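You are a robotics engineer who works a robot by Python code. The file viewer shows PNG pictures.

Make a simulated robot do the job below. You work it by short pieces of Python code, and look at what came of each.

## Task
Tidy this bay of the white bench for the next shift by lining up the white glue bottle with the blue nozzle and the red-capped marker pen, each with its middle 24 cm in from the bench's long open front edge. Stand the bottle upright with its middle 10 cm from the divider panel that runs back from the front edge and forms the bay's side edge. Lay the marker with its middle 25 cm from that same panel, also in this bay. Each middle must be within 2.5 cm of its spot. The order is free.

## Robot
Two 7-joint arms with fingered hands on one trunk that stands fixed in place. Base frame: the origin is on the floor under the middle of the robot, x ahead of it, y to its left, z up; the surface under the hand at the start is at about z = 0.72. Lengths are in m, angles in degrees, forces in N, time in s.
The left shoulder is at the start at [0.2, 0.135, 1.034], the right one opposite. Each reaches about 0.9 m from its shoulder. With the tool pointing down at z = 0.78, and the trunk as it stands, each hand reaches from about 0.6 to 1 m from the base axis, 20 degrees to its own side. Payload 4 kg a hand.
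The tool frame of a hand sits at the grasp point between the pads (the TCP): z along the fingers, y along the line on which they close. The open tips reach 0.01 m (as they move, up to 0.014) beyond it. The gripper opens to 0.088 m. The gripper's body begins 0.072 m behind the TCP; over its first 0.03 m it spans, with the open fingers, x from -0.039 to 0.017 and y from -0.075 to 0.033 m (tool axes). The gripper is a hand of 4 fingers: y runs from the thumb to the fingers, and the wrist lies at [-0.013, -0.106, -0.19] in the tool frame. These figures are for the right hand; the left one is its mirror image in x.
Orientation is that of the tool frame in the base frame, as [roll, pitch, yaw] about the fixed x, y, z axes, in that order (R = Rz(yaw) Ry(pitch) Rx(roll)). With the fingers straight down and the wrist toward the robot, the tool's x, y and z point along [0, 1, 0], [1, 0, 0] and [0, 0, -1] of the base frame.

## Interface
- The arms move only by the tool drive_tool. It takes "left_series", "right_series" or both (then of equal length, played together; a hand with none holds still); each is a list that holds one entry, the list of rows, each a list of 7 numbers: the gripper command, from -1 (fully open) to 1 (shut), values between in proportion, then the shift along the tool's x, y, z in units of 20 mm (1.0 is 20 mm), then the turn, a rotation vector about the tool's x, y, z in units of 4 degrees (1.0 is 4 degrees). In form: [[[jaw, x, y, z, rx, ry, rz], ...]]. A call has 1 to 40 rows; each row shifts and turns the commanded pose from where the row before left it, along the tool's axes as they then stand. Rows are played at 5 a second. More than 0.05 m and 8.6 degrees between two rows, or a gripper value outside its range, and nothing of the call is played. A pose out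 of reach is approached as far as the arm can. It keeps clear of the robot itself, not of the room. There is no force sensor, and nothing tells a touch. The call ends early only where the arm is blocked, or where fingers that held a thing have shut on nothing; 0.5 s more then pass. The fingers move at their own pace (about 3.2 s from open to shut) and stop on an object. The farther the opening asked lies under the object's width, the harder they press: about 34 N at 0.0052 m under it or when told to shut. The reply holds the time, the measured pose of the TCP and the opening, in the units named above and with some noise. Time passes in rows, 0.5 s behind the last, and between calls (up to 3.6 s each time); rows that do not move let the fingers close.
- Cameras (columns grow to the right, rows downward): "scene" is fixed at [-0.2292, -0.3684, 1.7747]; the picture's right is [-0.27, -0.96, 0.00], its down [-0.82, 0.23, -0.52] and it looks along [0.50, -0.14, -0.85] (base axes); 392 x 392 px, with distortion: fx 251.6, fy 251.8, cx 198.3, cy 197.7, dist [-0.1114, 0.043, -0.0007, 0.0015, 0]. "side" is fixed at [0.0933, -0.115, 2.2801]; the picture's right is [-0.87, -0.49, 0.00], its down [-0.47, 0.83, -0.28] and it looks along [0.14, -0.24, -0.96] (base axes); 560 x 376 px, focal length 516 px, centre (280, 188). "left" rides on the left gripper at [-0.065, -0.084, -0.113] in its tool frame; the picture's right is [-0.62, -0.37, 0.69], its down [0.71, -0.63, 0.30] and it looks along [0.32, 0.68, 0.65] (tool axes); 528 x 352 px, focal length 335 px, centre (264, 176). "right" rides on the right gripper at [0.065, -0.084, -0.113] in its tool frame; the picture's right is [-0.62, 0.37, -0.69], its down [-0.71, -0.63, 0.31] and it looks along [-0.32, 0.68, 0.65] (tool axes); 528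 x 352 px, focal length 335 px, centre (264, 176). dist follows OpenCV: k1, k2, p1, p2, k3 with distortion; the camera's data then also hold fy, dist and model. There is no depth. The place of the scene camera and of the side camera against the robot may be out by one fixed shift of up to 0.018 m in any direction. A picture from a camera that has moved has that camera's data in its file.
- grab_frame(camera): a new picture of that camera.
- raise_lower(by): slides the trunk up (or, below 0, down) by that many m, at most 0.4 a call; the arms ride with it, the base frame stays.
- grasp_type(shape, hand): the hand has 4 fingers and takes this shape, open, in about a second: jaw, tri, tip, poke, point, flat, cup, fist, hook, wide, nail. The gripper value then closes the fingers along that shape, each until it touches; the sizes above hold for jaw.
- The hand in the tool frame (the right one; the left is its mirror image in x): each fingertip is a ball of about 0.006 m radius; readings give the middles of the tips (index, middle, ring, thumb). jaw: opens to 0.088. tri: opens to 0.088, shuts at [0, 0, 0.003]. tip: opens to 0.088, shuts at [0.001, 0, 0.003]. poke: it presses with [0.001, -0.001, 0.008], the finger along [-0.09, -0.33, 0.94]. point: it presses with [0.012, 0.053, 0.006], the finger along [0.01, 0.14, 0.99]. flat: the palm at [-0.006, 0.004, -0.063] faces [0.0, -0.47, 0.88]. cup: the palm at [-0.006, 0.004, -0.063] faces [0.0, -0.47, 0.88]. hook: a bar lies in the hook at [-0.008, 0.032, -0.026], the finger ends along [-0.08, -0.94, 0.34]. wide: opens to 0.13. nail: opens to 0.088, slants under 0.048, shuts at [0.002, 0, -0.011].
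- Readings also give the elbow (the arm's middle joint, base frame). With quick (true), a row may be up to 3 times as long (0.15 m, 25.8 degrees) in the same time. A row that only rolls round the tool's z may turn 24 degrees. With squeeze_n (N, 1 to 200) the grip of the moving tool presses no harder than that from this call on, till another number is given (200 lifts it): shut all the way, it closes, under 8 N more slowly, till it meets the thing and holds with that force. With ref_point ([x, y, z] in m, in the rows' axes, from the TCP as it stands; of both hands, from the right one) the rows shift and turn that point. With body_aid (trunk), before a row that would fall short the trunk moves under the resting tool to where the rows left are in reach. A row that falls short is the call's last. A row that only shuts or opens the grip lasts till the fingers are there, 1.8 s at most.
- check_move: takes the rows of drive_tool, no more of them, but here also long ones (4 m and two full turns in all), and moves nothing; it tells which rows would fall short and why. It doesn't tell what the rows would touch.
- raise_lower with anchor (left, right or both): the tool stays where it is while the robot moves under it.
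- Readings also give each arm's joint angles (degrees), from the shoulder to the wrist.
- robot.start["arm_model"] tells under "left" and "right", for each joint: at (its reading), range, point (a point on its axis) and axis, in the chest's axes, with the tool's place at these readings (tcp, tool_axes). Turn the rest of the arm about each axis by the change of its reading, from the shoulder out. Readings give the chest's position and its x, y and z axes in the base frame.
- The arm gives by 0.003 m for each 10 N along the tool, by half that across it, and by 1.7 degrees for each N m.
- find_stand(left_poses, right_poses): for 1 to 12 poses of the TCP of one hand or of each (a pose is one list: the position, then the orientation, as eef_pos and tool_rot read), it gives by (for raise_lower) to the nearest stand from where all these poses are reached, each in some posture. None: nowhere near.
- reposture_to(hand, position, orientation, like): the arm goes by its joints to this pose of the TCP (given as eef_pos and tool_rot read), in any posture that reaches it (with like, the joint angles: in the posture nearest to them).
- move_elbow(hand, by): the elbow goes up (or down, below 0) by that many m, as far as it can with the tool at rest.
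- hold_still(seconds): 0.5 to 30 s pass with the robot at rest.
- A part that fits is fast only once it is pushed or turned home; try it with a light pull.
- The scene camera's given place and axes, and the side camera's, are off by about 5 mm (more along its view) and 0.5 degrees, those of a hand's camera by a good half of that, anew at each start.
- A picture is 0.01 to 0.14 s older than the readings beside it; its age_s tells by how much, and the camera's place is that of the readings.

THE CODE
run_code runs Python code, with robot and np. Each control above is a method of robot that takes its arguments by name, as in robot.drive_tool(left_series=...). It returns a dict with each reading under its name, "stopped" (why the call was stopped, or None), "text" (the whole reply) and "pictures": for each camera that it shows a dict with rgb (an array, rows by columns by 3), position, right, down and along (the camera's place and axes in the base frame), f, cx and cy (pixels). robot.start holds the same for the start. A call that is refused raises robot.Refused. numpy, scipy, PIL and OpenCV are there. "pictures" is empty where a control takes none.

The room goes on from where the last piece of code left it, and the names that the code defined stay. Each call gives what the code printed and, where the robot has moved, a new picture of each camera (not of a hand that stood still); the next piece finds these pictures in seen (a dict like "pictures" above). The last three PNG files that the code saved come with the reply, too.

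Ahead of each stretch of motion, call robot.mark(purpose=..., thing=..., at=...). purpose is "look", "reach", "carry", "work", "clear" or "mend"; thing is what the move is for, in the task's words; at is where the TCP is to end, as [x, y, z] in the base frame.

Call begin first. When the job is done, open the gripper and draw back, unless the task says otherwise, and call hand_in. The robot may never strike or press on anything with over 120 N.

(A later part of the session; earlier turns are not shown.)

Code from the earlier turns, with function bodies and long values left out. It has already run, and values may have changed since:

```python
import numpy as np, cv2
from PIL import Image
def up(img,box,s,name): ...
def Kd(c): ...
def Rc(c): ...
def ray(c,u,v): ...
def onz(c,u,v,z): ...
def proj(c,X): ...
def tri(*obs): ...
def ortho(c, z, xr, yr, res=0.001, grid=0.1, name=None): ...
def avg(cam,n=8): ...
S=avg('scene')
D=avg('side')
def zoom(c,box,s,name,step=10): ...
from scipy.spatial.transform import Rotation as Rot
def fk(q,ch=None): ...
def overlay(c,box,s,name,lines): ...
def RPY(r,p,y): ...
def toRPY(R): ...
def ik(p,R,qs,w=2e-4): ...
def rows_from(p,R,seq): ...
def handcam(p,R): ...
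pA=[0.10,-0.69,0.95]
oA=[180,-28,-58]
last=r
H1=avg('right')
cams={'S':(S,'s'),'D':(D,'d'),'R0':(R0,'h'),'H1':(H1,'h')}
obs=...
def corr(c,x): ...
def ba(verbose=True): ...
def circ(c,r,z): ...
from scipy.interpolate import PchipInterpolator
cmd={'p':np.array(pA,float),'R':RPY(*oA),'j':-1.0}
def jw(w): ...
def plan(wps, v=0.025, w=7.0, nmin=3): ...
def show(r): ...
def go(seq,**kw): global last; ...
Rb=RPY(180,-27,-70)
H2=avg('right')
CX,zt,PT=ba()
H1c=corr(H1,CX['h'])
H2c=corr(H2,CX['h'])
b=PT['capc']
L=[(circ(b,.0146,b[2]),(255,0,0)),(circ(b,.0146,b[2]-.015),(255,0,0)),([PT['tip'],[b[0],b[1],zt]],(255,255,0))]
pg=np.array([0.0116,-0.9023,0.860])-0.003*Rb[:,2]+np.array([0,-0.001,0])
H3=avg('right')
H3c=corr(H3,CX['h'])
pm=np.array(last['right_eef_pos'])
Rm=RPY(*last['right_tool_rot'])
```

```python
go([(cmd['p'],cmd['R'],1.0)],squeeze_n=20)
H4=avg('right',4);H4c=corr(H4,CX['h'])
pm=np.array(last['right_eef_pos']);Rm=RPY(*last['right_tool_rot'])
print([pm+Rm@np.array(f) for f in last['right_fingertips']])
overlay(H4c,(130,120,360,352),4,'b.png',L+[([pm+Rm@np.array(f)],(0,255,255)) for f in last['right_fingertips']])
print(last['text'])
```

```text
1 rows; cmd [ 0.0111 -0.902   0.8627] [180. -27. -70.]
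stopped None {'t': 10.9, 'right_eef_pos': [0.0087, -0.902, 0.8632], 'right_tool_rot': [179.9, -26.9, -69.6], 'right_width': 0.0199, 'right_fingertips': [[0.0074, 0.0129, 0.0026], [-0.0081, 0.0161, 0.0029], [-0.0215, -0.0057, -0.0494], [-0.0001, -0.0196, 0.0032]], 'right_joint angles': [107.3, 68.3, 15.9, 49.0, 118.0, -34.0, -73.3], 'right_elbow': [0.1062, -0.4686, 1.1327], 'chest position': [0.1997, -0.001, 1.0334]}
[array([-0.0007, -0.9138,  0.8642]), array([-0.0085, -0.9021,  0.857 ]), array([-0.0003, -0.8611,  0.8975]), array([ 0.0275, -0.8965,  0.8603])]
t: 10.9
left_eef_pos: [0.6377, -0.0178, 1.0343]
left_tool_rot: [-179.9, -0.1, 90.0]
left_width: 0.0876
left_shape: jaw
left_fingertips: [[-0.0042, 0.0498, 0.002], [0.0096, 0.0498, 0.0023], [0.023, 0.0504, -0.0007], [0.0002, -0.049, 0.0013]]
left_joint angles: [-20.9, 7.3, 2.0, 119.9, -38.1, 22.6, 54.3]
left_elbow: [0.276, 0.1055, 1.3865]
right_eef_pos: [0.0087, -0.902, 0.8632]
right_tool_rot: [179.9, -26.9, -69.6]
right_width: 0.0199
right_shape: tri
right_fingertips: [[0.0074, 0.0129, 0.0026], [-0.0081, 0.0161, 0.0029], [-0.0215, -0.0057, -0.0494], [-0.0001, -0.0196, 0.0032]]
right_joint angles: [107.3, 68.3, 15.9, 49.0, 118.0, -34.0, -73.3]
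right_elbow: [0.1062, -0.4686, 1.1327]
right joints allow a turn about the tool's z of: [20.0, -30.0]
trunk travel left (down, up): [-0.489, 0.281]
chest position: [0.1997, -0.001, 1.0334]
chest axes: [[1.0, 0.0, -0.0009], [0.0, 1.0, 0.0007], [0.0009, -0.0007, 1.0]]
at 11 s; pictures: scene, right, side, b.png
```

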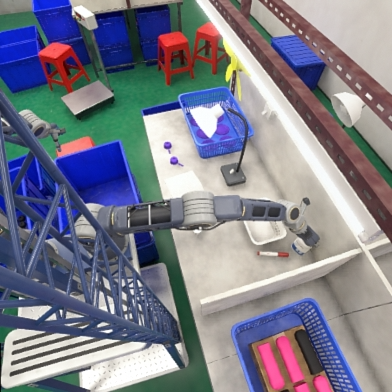

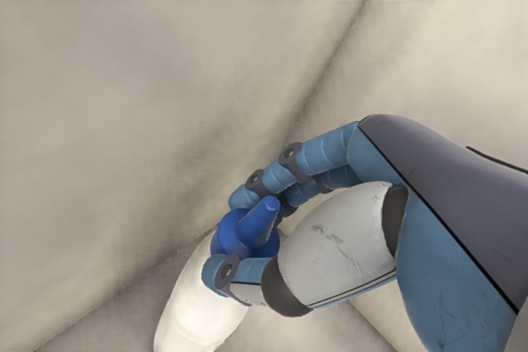

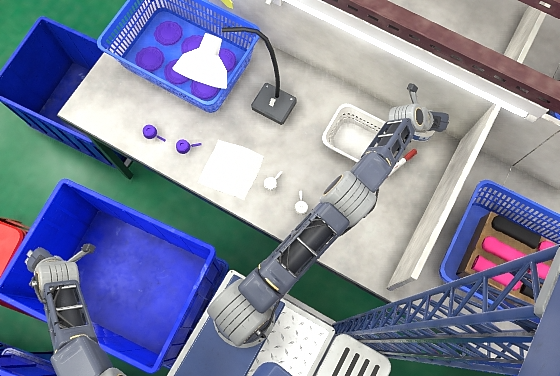

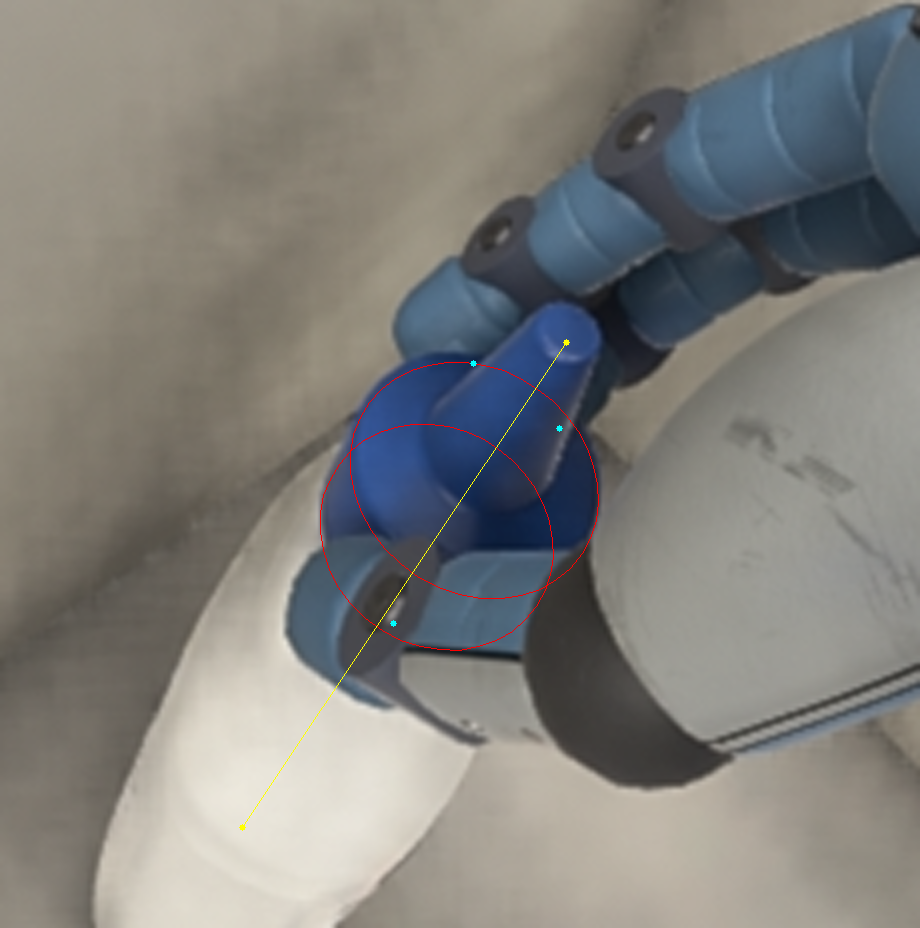

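```python
XP,YE=-0.114,-0.384
tb=np.array([XP+0.10,YE-0.24]);tm=np.array([XP+0.25,YE-0.24])
pgm,Rgm=pm.copy(),Rm.copy()
robot.mark(purpose='carry',thing='white glue bottle with the blue nozzle',at=[float(tb[0]),float(tb[1]),0.863])
go(plan([(pg+[0,0.002,0.02],Rb,1),(pg+[-0.001,0.015,0.048],Rb,1)],v=0.012))
H5=avg('right',4)
Image.fromarray(np.hstack([cv2.resize(h['rgb'][130:352,130:330],None,fx=3,fy=3) for h in (H4,H5)])).save('a.png')
```

```text
7 rows; cmd [ 0.0101 -0.887   0.9107] [180. -27. -70.]
stopped None {'t': 12.8, 'right_eef_pos': [0.0099, -0.8877, 0.9114], 'right_tool_rot': [180.0, -27.0, -69.7], 'right_width': 0.0171, 'right_fingertips': [[0.0077, 0.0117, 0.0034], [-0.0086, 0.0159, 0.004], [-0.0207, -0.0036, -0.0551], [0.0003, -0.02, 0.0025]], 'right_joint angles': [108.8, 61.4, 17.3, 55.2, 118.5, -35.2, -73.8], 'right_elbow': [0.1013, -0.4518, 1.1759], 'chest position': [0.1997, -0.0011, 1.0333]}
at 13 s; pictures: scene, right, side, a.png
```

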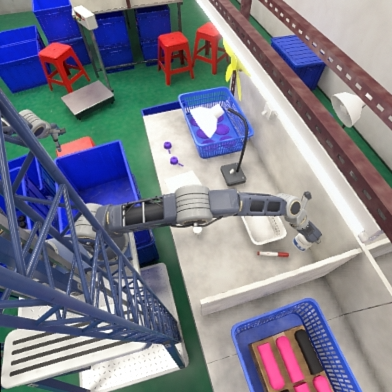

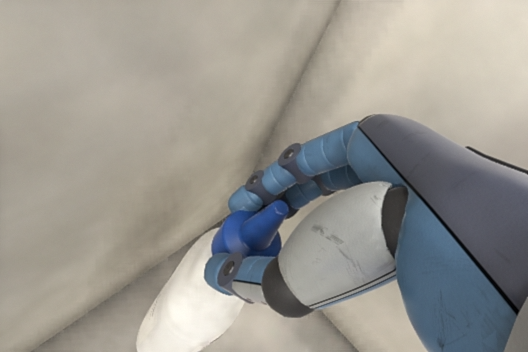

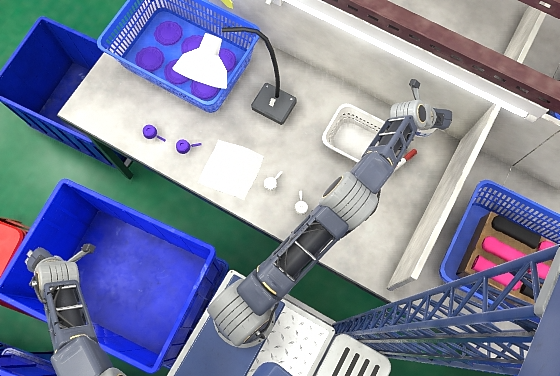

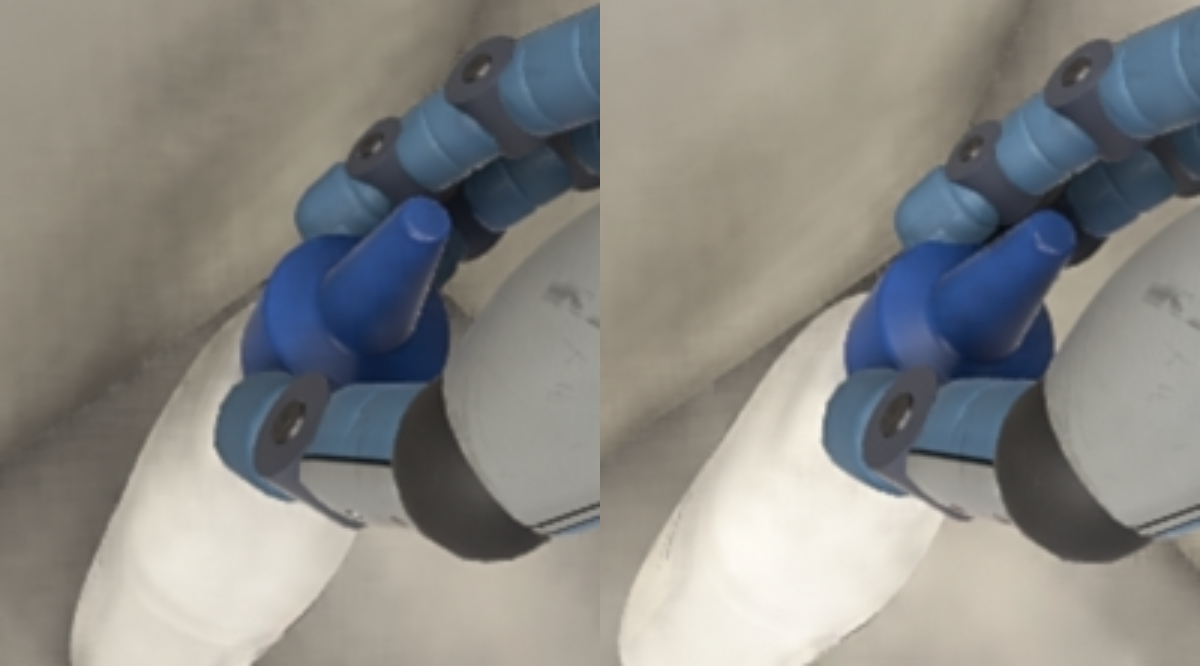

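```python
S5=avg('scene');D5=avg('side');H5b=avg('right',4)
def sel(a,b,z,n=2.4):
    t=np.linspace(0,2*np.pi,48);return np.c_[a*np.sign(np.cos(t))*abs(np.cos(t))**(2/n),b*np.sign(np.sin(t))*abs(np.sin(t))**(2/n),np.full(48,z)]
BA_,BB_=0.034,0.0175
def bottle(c,R): # origin at the middle of the cap (0.141 over the base)
    parts=[sel(BA_,BB_,-0.138),sel(BA_,BB_,-0.045),sel(.0145,.0145,-.007,2),sel(.0145,.0145,.0075,2),sel(.003,.003,.0356,2)]
    return [(np.array(c)+p@R.T,(255,0,0)) for p in parts]
c0=np.array([0.0116,-0.9023,0.860]);Rb0=RPY(0,0,32)
def multi(items,name):
    ims=[]
    for c,box,s,L in items:
        overlay(c,box,s,'/tmp/t.png',L);ims.append(np.array(Image.open('/tmp/t.png')))
    h=max(i.shape[0] for i in ims)
    Image.fromarray(np.hstack([np.pad(i,((0,h-i.shape[0]),(0,4),(0,0))) for i in ims])).save(name)
B=bottle(c0,Rb0)
multi([(H1c,(135,35,215,195),4,B),(H2c,(95,185,200,352),4,B),(corr(S,CX['s']),(285,222,320,262),12,B),(corr(D,CX['d']),(403,105,443,148),11,B)],'a.png')
pm=np.array(last['right_eef_pos']);Rm=RPY(*last['right_tool_rot'])
B=bottle(c0+pm-pgm,Rb0)
multi([(corr(H5b,CX['h']),(120,185,300,352),4,B),(corr(S5,CX['s']),(285,215,330,262),14,B)],'b.png')
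print(np.abs(H5b['rgb'].astype(int)-H5['rgb']).max())
```

```text
4
at 13 s; pictures: a.png, t.png, b.png
```

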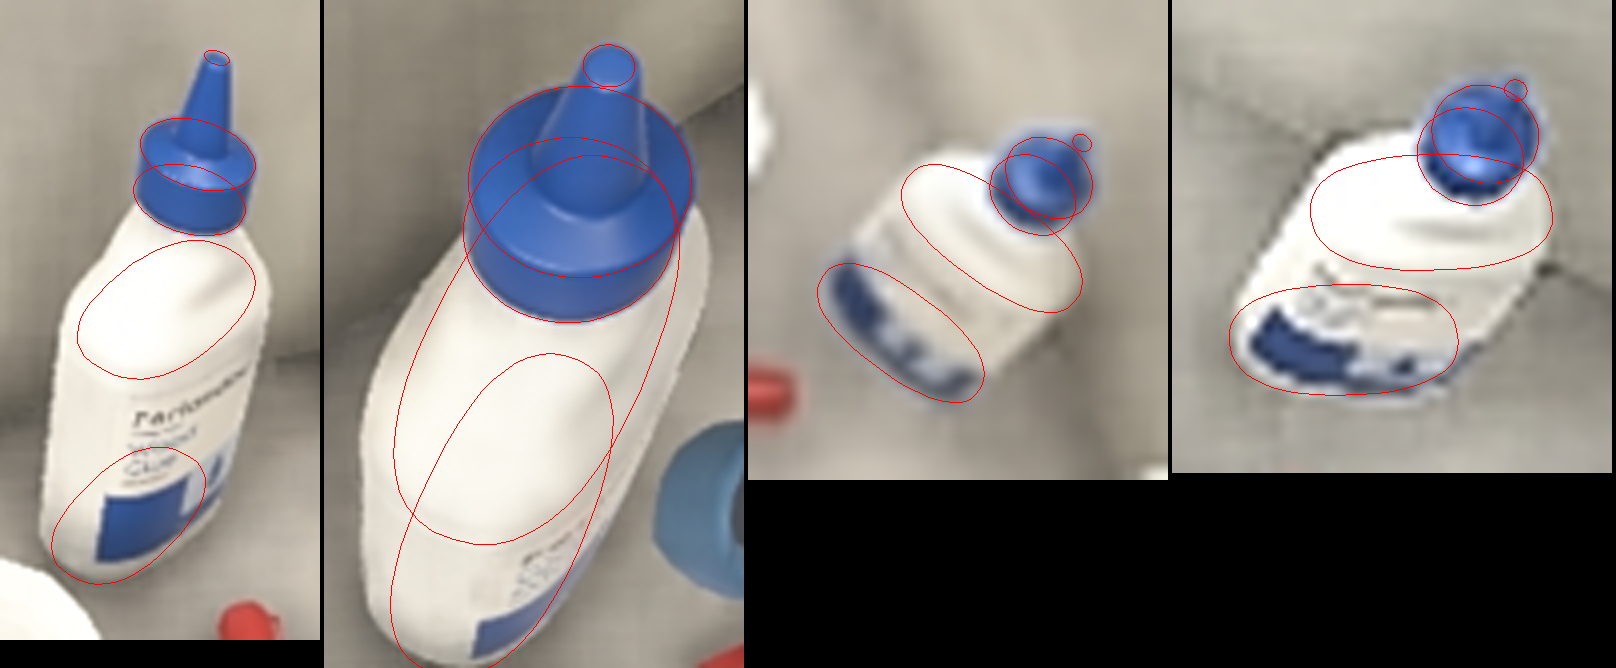

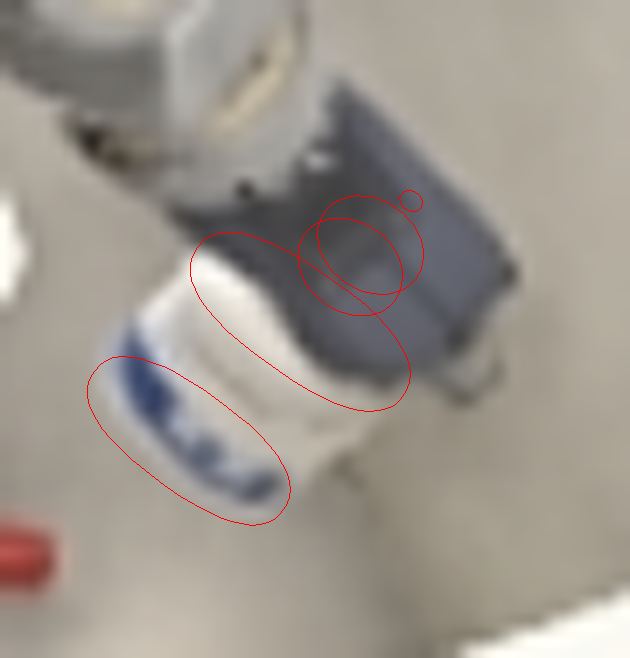

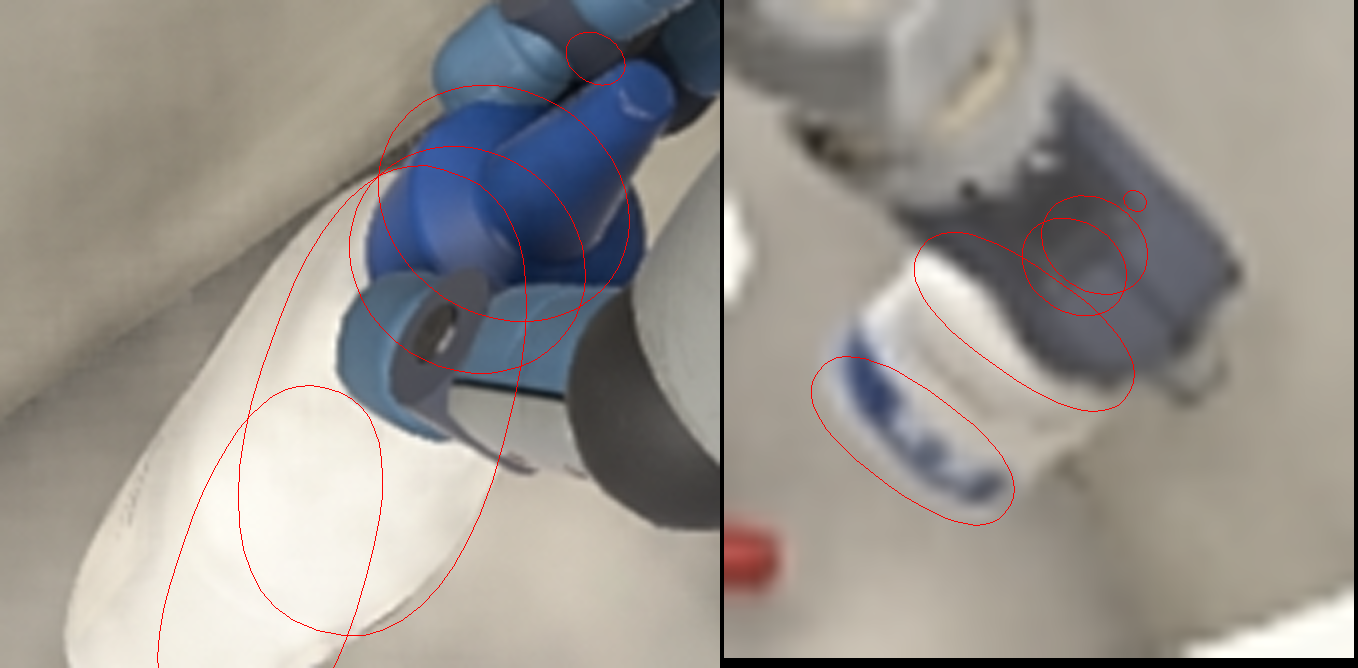

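```python
Rp=RPY(180,-22,-97)
go(plan([([0.002,-0.78,0.914],RPY(180,-24.5,-80),1),([-0.012,-0.665,0.905],RPY(180,-22.5,-93),1),([tb[0]-0.002,tb[1],0.882],Rp,1)],v=0.022))
S6=avg('scene');D6=avg('side');H6=avg('right',4)
pm=np.array(last['right_eef_pos']);Rm=RPY(*last['right_tool_rot'])
BA_,BB_=0.034,0.0205
B=bottle(pm+Rm@Rgm.T@(c0-pgm),RPY(0,0,5))
multi([(corr(H6,CX['h']),(120,185,300,352),3,B),(corr(S6,CX['s']),(220,245,265,295),12,B),(corr(D6,CX['d']),(365,175,415,225),11,B)],'b.png')
```

```text
15 rows; cmd [-0.016 -0.624  0.882] [-180.  -22.  -97.]
stopped None {'t': 16.3, 'right_eef_pos': [-0.0157, -0.6233, 0.8821], 'right_tool_rot': [179.9, -22.0, -96.6], 'right_width': 0.0171, 'right_fingertips': [[0.0077, 0.0117, 0.0034], [-0.0086, 0.0159, 0.004], [-0.0207, -0.0036, -0.0551], [0.0003, -0.02, 0.0025]], 'right_joint angles': [99.2, 34.8, -5.7, 114.6, 98.1, -31.6, -15.8], 'right_elbow': [0.1583, -0.3656, 1.3115], 'chest position': [0.1998, -0.0009, 1.0333]}
at 16 s; pictures: scene, right, side, t.png, b.png
```

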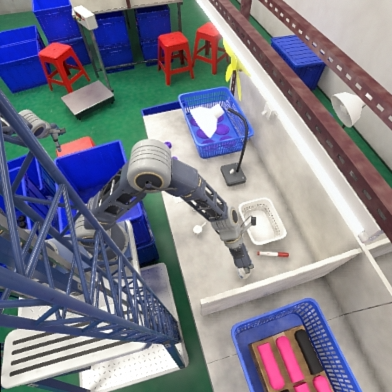

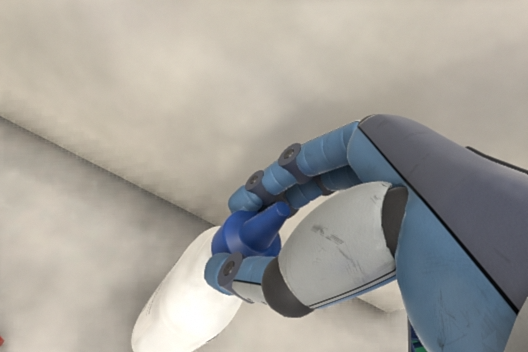

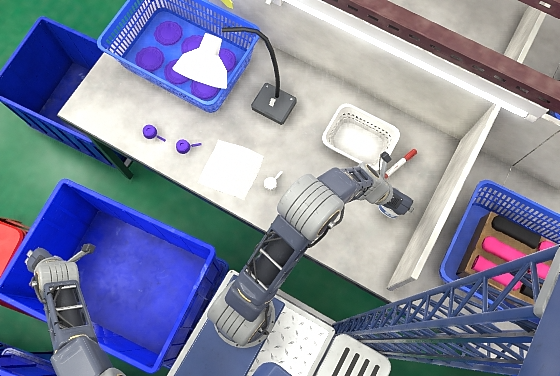

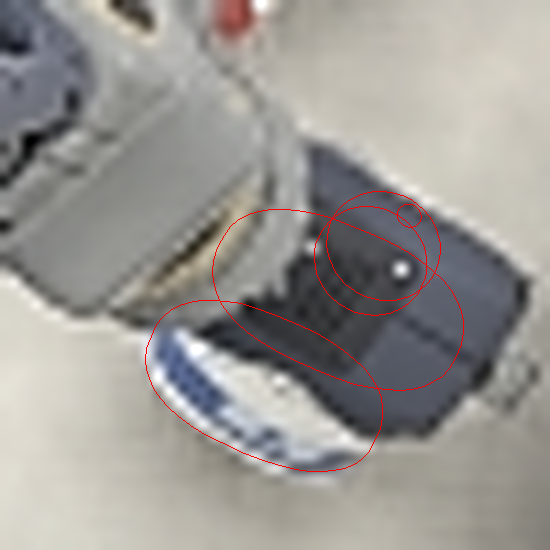

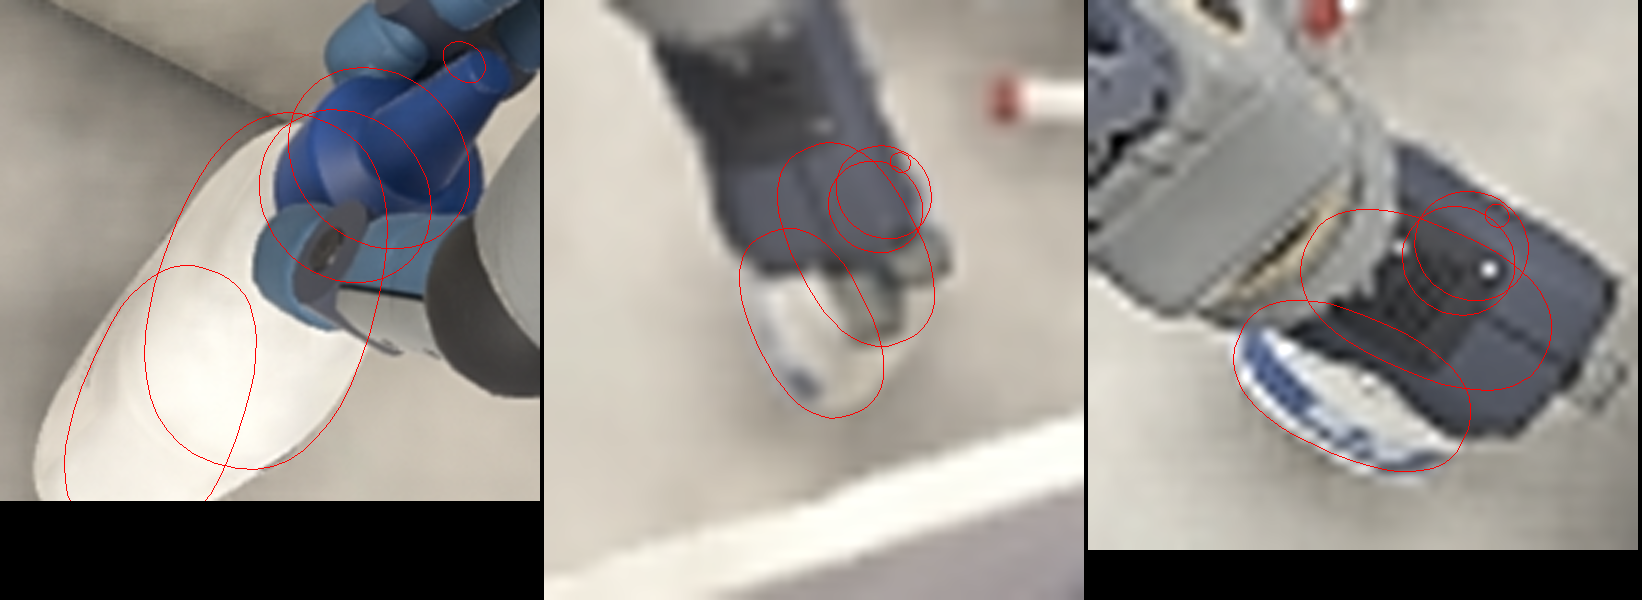

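```python
Rp2=RPY(180,-21,-97)
pp=np.array([tb[0]-0.002,tb[1]-0.002,0.8625])
go(plan([(pp,Rp2,1)],v=0.008))
H7=avg('right',2)
robot.mark(purpose='clear',thing='white glue bottle with the blue nozzle',at=[float(pp[0]),float(pp[1]),0.925])
go([(pp,Rp2,jw(0.056))])
H8=avg('right',4);S8=avg('scene');D8=avg('side')
B=bottle([tb[0],tb[1],0.860],RPY(0,0,5))
multi([(corr(H7,CX['h']),(120,185,300,352),2,B),(corr(H8,CX['h']),(120,185,300,352),3,B),(corr(D8,CX['d']),(365,175,415,225),11,B)],'b.png')
```

```text
5 rows; cmd [-0.016  -0.626   0.8625] [180. -21. -97.]
stopped None {'t': 17.6, 'right_eef_pos': [-0.0156, -0.6273, 0.8649], 'right_tool_rot': [179.7, -21.0, -97.1], 'right_width': 0.0171, 'right_fingertips': [[0.0077, 0.0117, 0.0034], [-0.0086, 0.0159, 0.004], [-0.0207, -0.0036, -0.0551], [0.0003, -0.02, 0.0025]], 'right_joint angles': [98.7, 37.5, -5.8, 113.2, 98.4, -31.9, -15.1], 'right_elbow': [0.1614, -0.3786, 1.2962], 'chest position': [0.1998, -0.0008, 1.0335]}
1 rows; cmd [-0.016  -0.626   0.8625] [180. -21. -97.]
stopped None {'t': 19.1, 'right_eef_pos': [-0.0161, -0.6267, 0.8619], 'right_tool_rot': [179.9, -20.8, -97.1], 'right_width': 0.0559, 'right_fingertips': [[0.0077, 0.0341, 0.004], [-0.0068, 0.0339, 0.0037], [-0.021, -0.005, -0.0462], [0.0004, -0.0346, 0.0016]], 'right_joint angles': [98.7, 37.8, -5.9, 113.2, 98.1, -31.7, -14.8], 'right_elbow': [0.1587, -0.3804, 1.297], 'chest position': [0.1997, -0.0008, 1.0333]}
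at 19 s; pictures: scene, right, side, t.png, b.png
```

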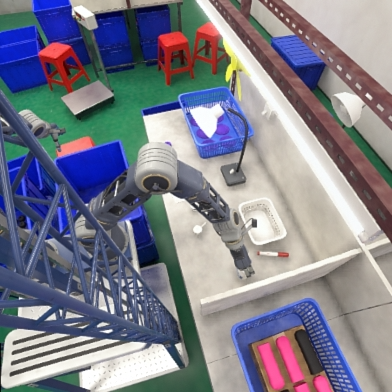

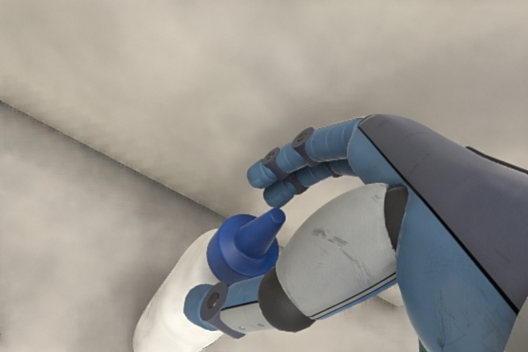

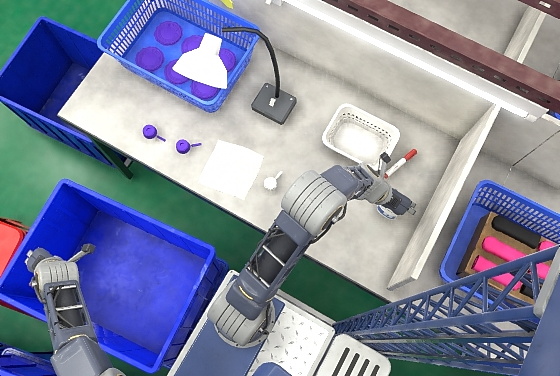

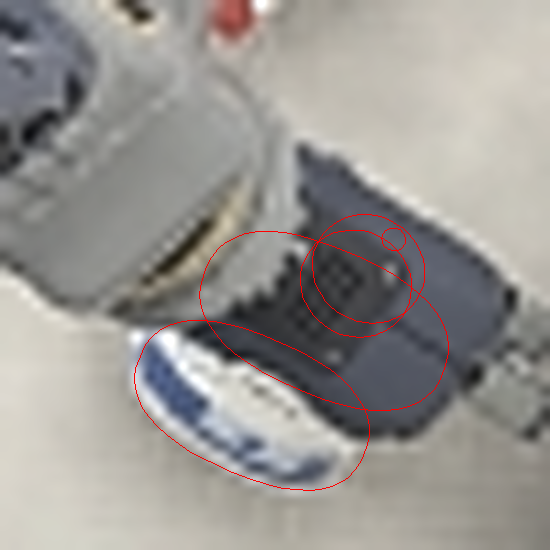

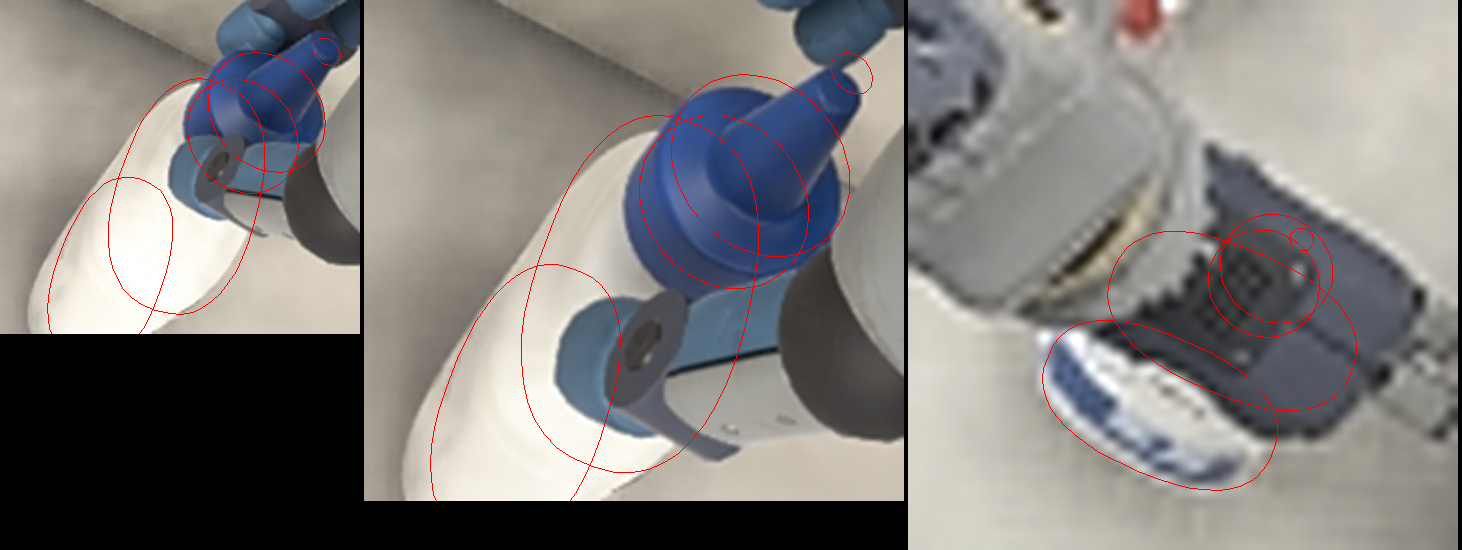

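```python
def toolplane(H,x0):
    c=corr(handcam(np.zeros(3),np.eye(3)),CX['h'])
    ys=np.arange(-0.09,0.07,0.00025);zs=np.arange(-0.12,0.03,0.00025)
    Y,Z=np.meshgrid(ys,zs);uv=proj(c,np.c_[np.full(Y.size,x0),Y.ravel(),Z.ravel()]).astype(np.float32)
    im=cv2.remap(H['rgb'],uv[:,0].reshape(Y.shape),uv[:,1].reshape(Y.shape),cv2.INTER_LINEAR)
    for y in np.arange(-0.08,0.07,0.02):
        u=int((y+0.09)/0.00025);cv2.line(im,(u,0),(u,600),(255,0,0),1);cv2.putText(im,'%.2f'%y,(u+2,12),0,.4,(255,255,0),1)
    for z in np.arange(-0.1,0.03,0.02):
        v=int((z+0.12)/0.00025);cv2.line(im,(0,v),(640,v),(255,0,0),1);cv2.putText(im,'%.2f'%z,(2,v-2),0,.4,(255,255,0),1)
    return im
Image.fromarray(np.hstack([toolplane(H8,0.0),toolplane(H4,0.0)])).save('a.png')
Dq=corr(D,CX['d'])
Image.fromarray(np.hstack([ortho(c,0.775,(-0.03,0.17),(-0.92,-0.66),res=0.0004,grid=0.02) for c in (H1c,Dq,corr(S,CX['s']))])).save('b.png')
Image.fromarray(np.hstack([ortho(c,0.728,(-0.05,0.1),(-0.88,-0.68),res=0.0003,grid=0.02) for c in (H1c,Dq,corr(S8,CX['s']))])).save('c.png')
H8c=corr(H8,CX['h']);print(onz(H8c,0,101,zt),onz(H8c,220,214,zt))
```

```text
[-0.1155 -0.8405  0.7189] [-0.1161 -0.6245  0.7189]
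at 19 s; pictures: a.png, b.png, c.png
```

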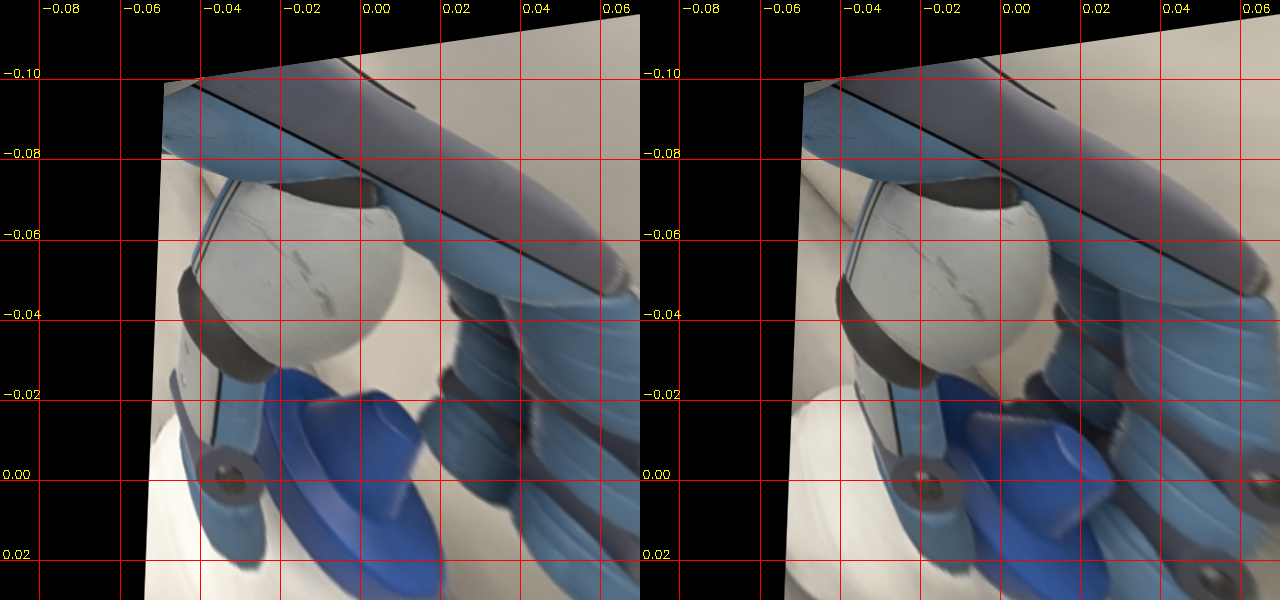

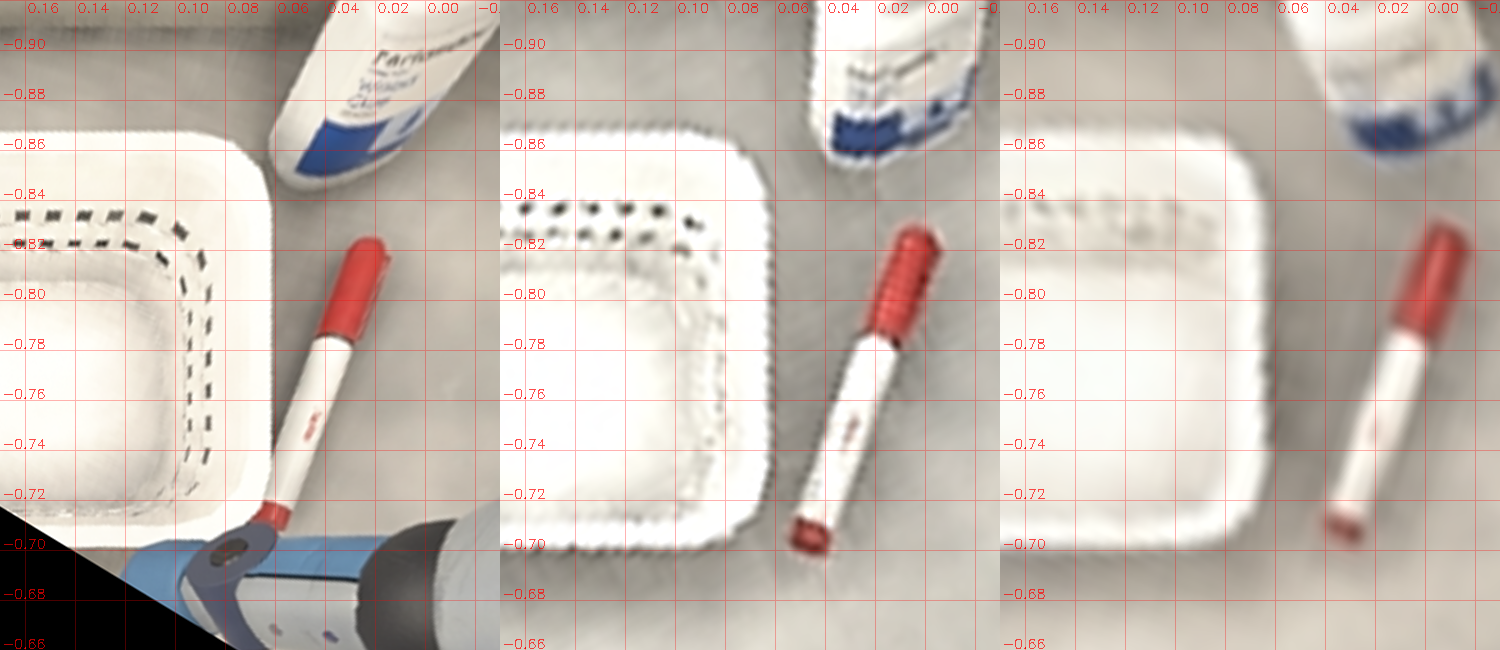

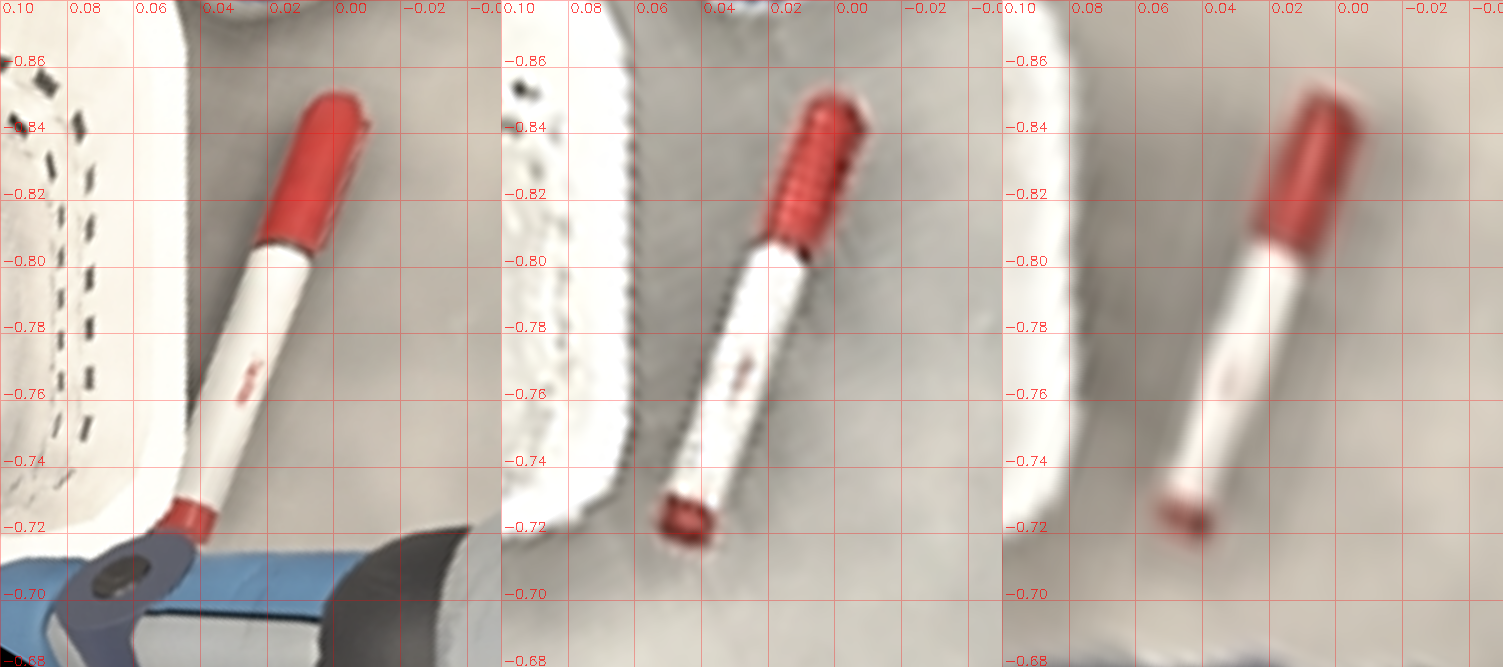

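```python
Rk=RPY(187,-13,-110)
mk=np.array([0.018,-0.794,0.7275])
print(ik(mk+[0,0,.005],Rk,np.array(last['right_joint angles'])))
seq=plan([(pp+[0,0.003,0.03],Rp2,jw(0.056)),(pp+[0.003,-0.005,0.062],Rp2,jw(0.056)),([0.003,-0.71,0.918],RPY(183,-17,-104),jw(0.048)),([0.011,-0.78,0.85],Rk,jw(0.04)),([0.012,-0.793,0.775],Rk,jw(0.036))],v=0.022)
robot.mark(purpose='reach',thing='red-capped marker pen',at=[0.018,-0.794,0.733])
go(seq)
H9=avg('right');H9c=corr(H9,CX['h'])
pm=np.array(last['right_eef_pos']);Rm=RPY(*last['right_tool_rot'])
LM=[([[-0.001,-0.848,.7275],[0.047,-0.716,.7275]],(0,255,0)),([PT['mj']],(0,0,255)),([PT['ml']],(0,0,255)),([[0.0615,y,0.775] for y in np.linspace(-0.84,-0.73,20)],(255,0,255))]
overlay(H9c,(60,100,400,352),3,'b.png',LM+[([pm+Rm@np.array(f)],(0,255,255)) for f in last['right_fingertips']])
```

```text
(array([103.1562,  76.5887,  13.8952,  50.4108, 125.0683, -60.0241,
       -45.2909]), np.float64(0.00037432664347137516))
17 rows; cmd [ 0.012 -0.793  0.775] [-173.  -13. -110.]
stopped None {'t': 22.8, 'right_eef_pos': [0.011, -0.7922, 0.7756], 'right_tool_rot': [-173.0, -13.1, -109.9], 'right_width': 0.0364, 'right_fingertips': [[0.0071, 0.0246, 0.0036], [-0.0077, 0.0241, 0.0028], [-0.021, -0.005, -0.0462], [-0.0002, -0.025, 0.0018]], 'right_joint angles': [101.7, 70.9, 7.6, 53.6, 132.7, -58.9, -49.5], 'right_elbow': [0.1336, -0.4804, 1.1171], 'chest position': [0.1997, -0.001, 1.0333]}
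at 23 s; pictures: scene, right, side, b.png
```

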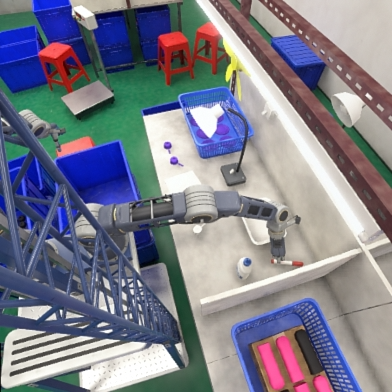

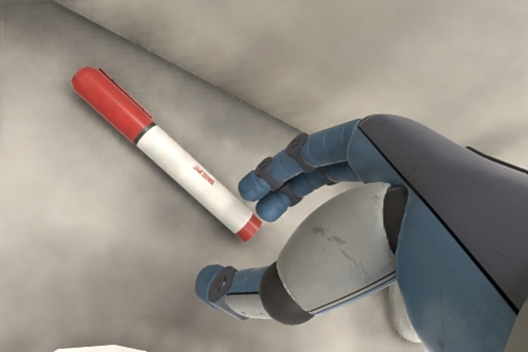

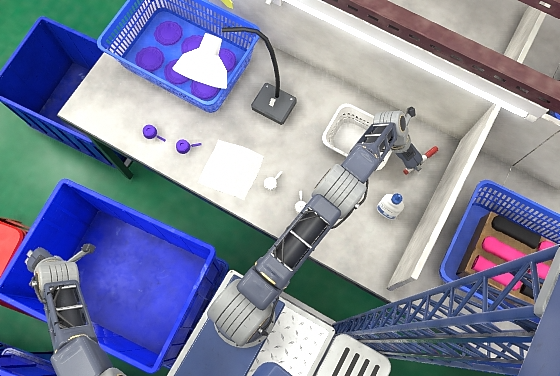

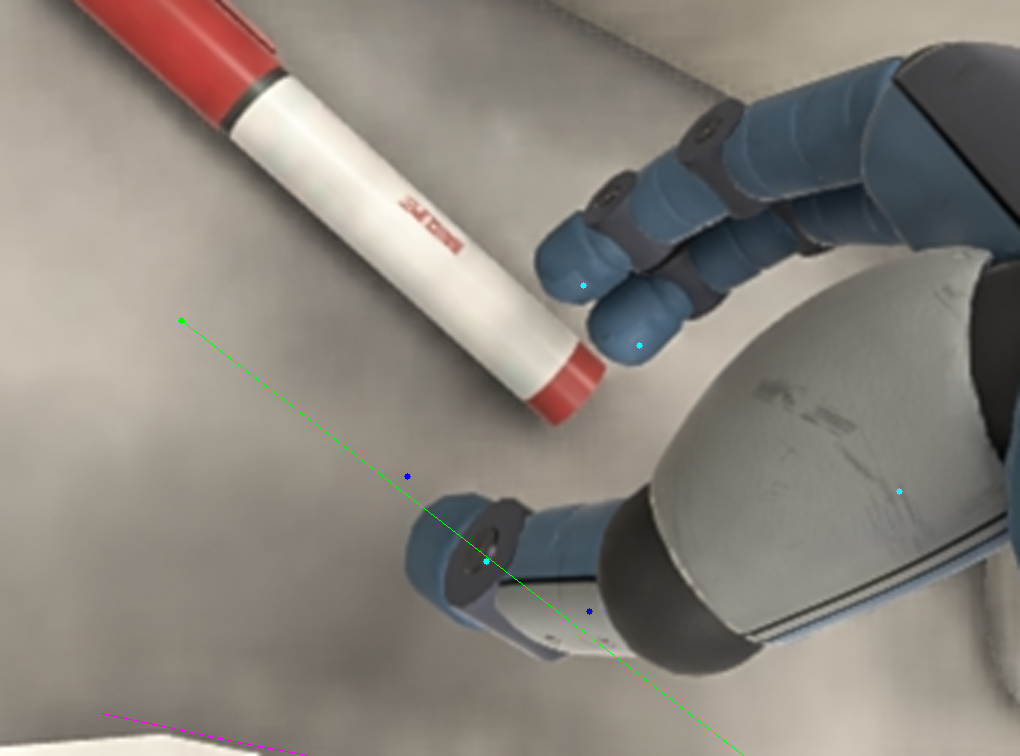

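```python
S9=avg('scene');D9=avg('side');H9b=avg('right',4)
print(np.abs(H9b['rgb'].astype(int)-H9['rgb']).max())
Image.fromarray(np.hstack([ortho(c,0.7275,(-0.13,0.05),(-0.9,-0.68),res=0.00035,grid=0.02) for c in (H9c,corr(D9,CX['d']),corr(S9,CX['s']))])).save('c.png')
Image.fromarray(np.hstack([ortho(corr(c,CX['d']),zt,(-0.2,0.4),(-1.0,-0.35),res=0.0008,grid=0.05) for c in (D,D9)])).save('a.png')
```

```text
9
at 23 s; pictures: c.png, a.png
```

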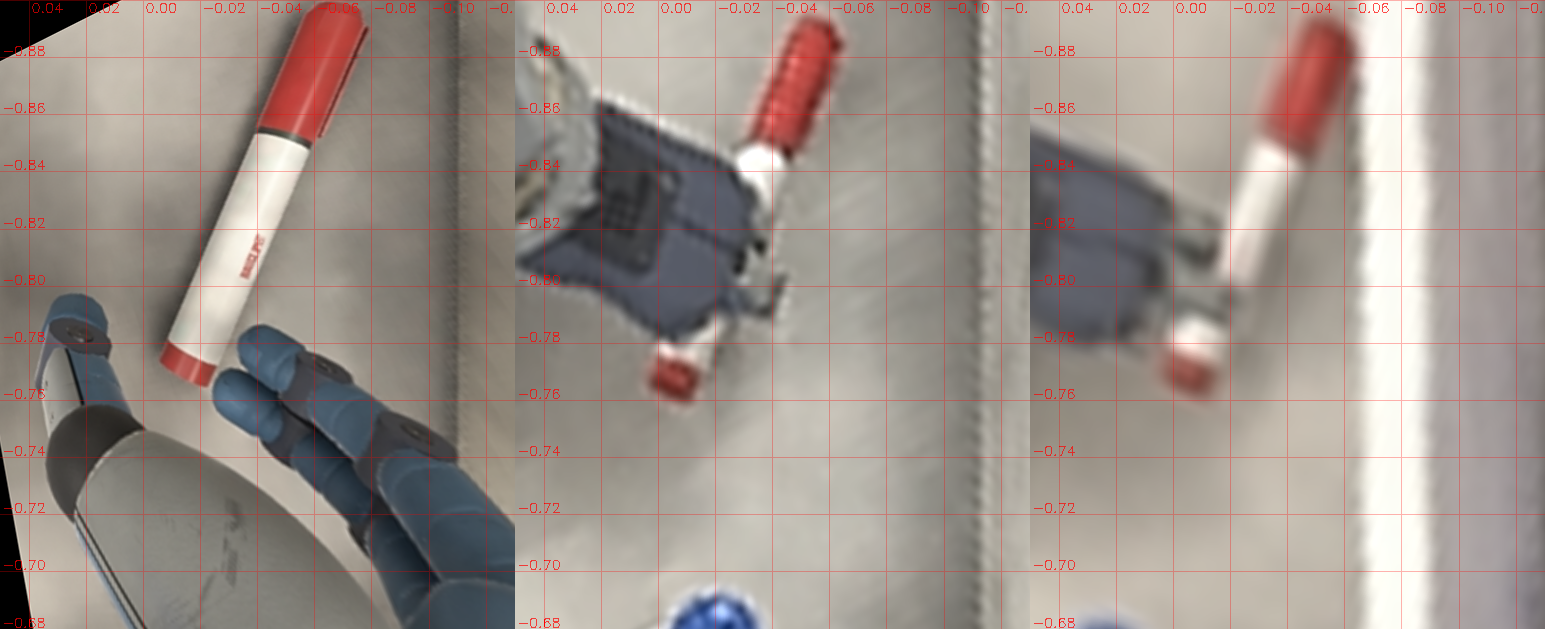

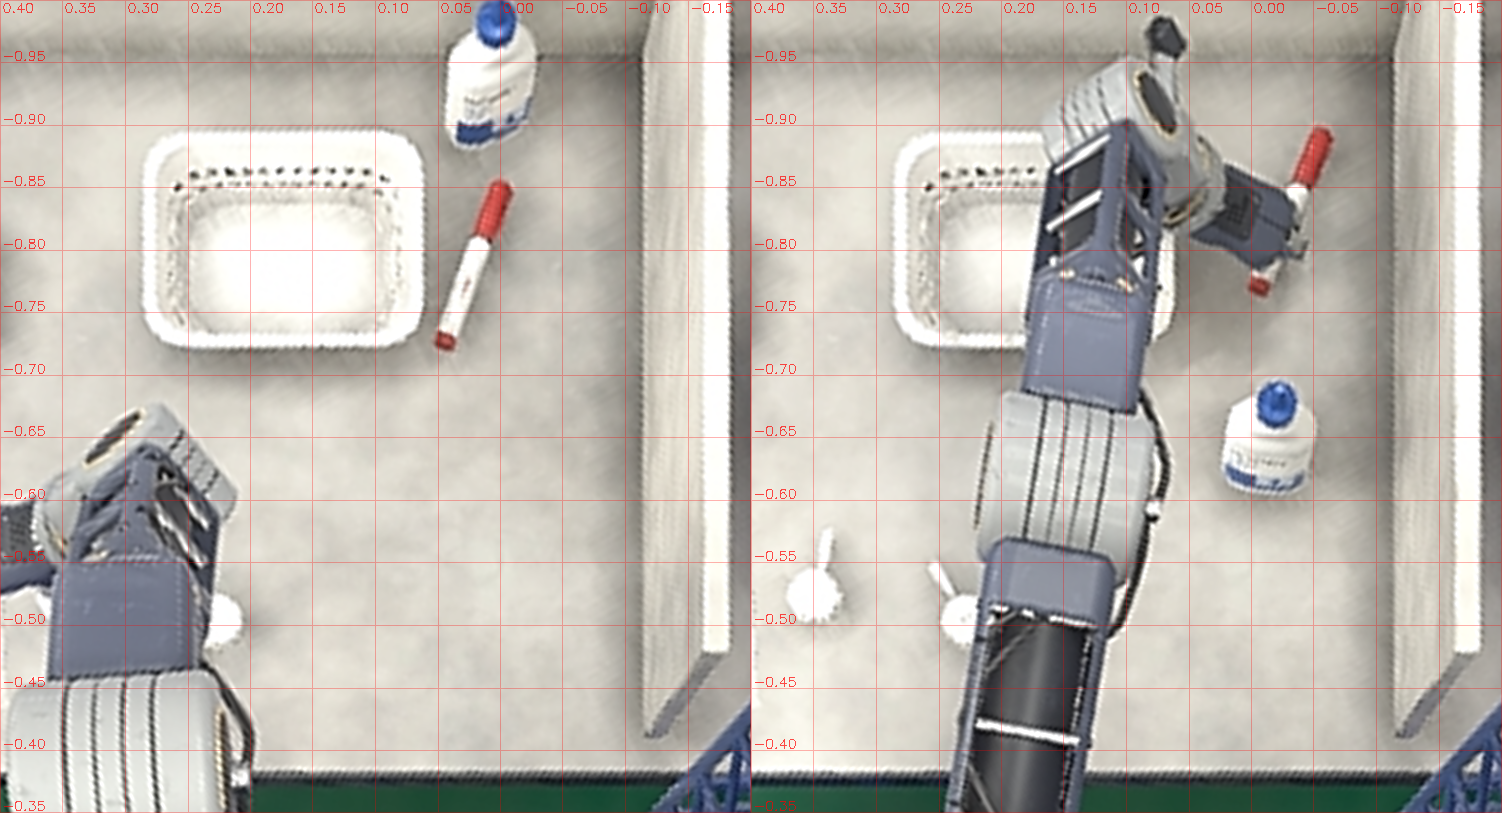

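```python
print([c['age_s'] for c in (H9,H9b,S9,D9)])
r=robot.hold_still(seconds=0.6);show(r);last=r
S10=avg('scene');D10=avg('side');H10=avg('right');H10c=corr(H10,CX['h'])
Image.fromarray(np.hstack([ortho(c,0.7275,(-0.13,0.05),(-0.97,-0.72),res=0.00035,grid=0.02) for c in (H10c,corr(D10,CX['d']),corr(S10,CX['s']))])).save('c.png')
Image.fromarray(np.hstack([H9['rgb'],H10['rgb']])).save('a.png')
```

```text
[0.027, 0.027, 0.105, 0.117]
stopped None {'t': 23.5, 'right_eef_pos': [0.011, -0.7921, 0.7758], 'right_tool_rot': [-173.0, -13.0, -109.8], 'right_width': 0.0364, 'right_fingertips': [[0.0071, 0.0246, 0.0036], [-0.0077, 0.0241, 0.0028], [-0.021, -0.005, -0.0462], [-0.0002, -0.025, 0.0018]], 'right_joint angles': [101.7, 70.8, 7.6, 53.6, 132.7, -58.9, -49.5], 'right_elbow': [0.1336, -0.4804, 1.1171], 'chest position': [0.1997, -0.001, 1.0333]}
at 24 s; pictures: scene, side, c.png, a.png
```

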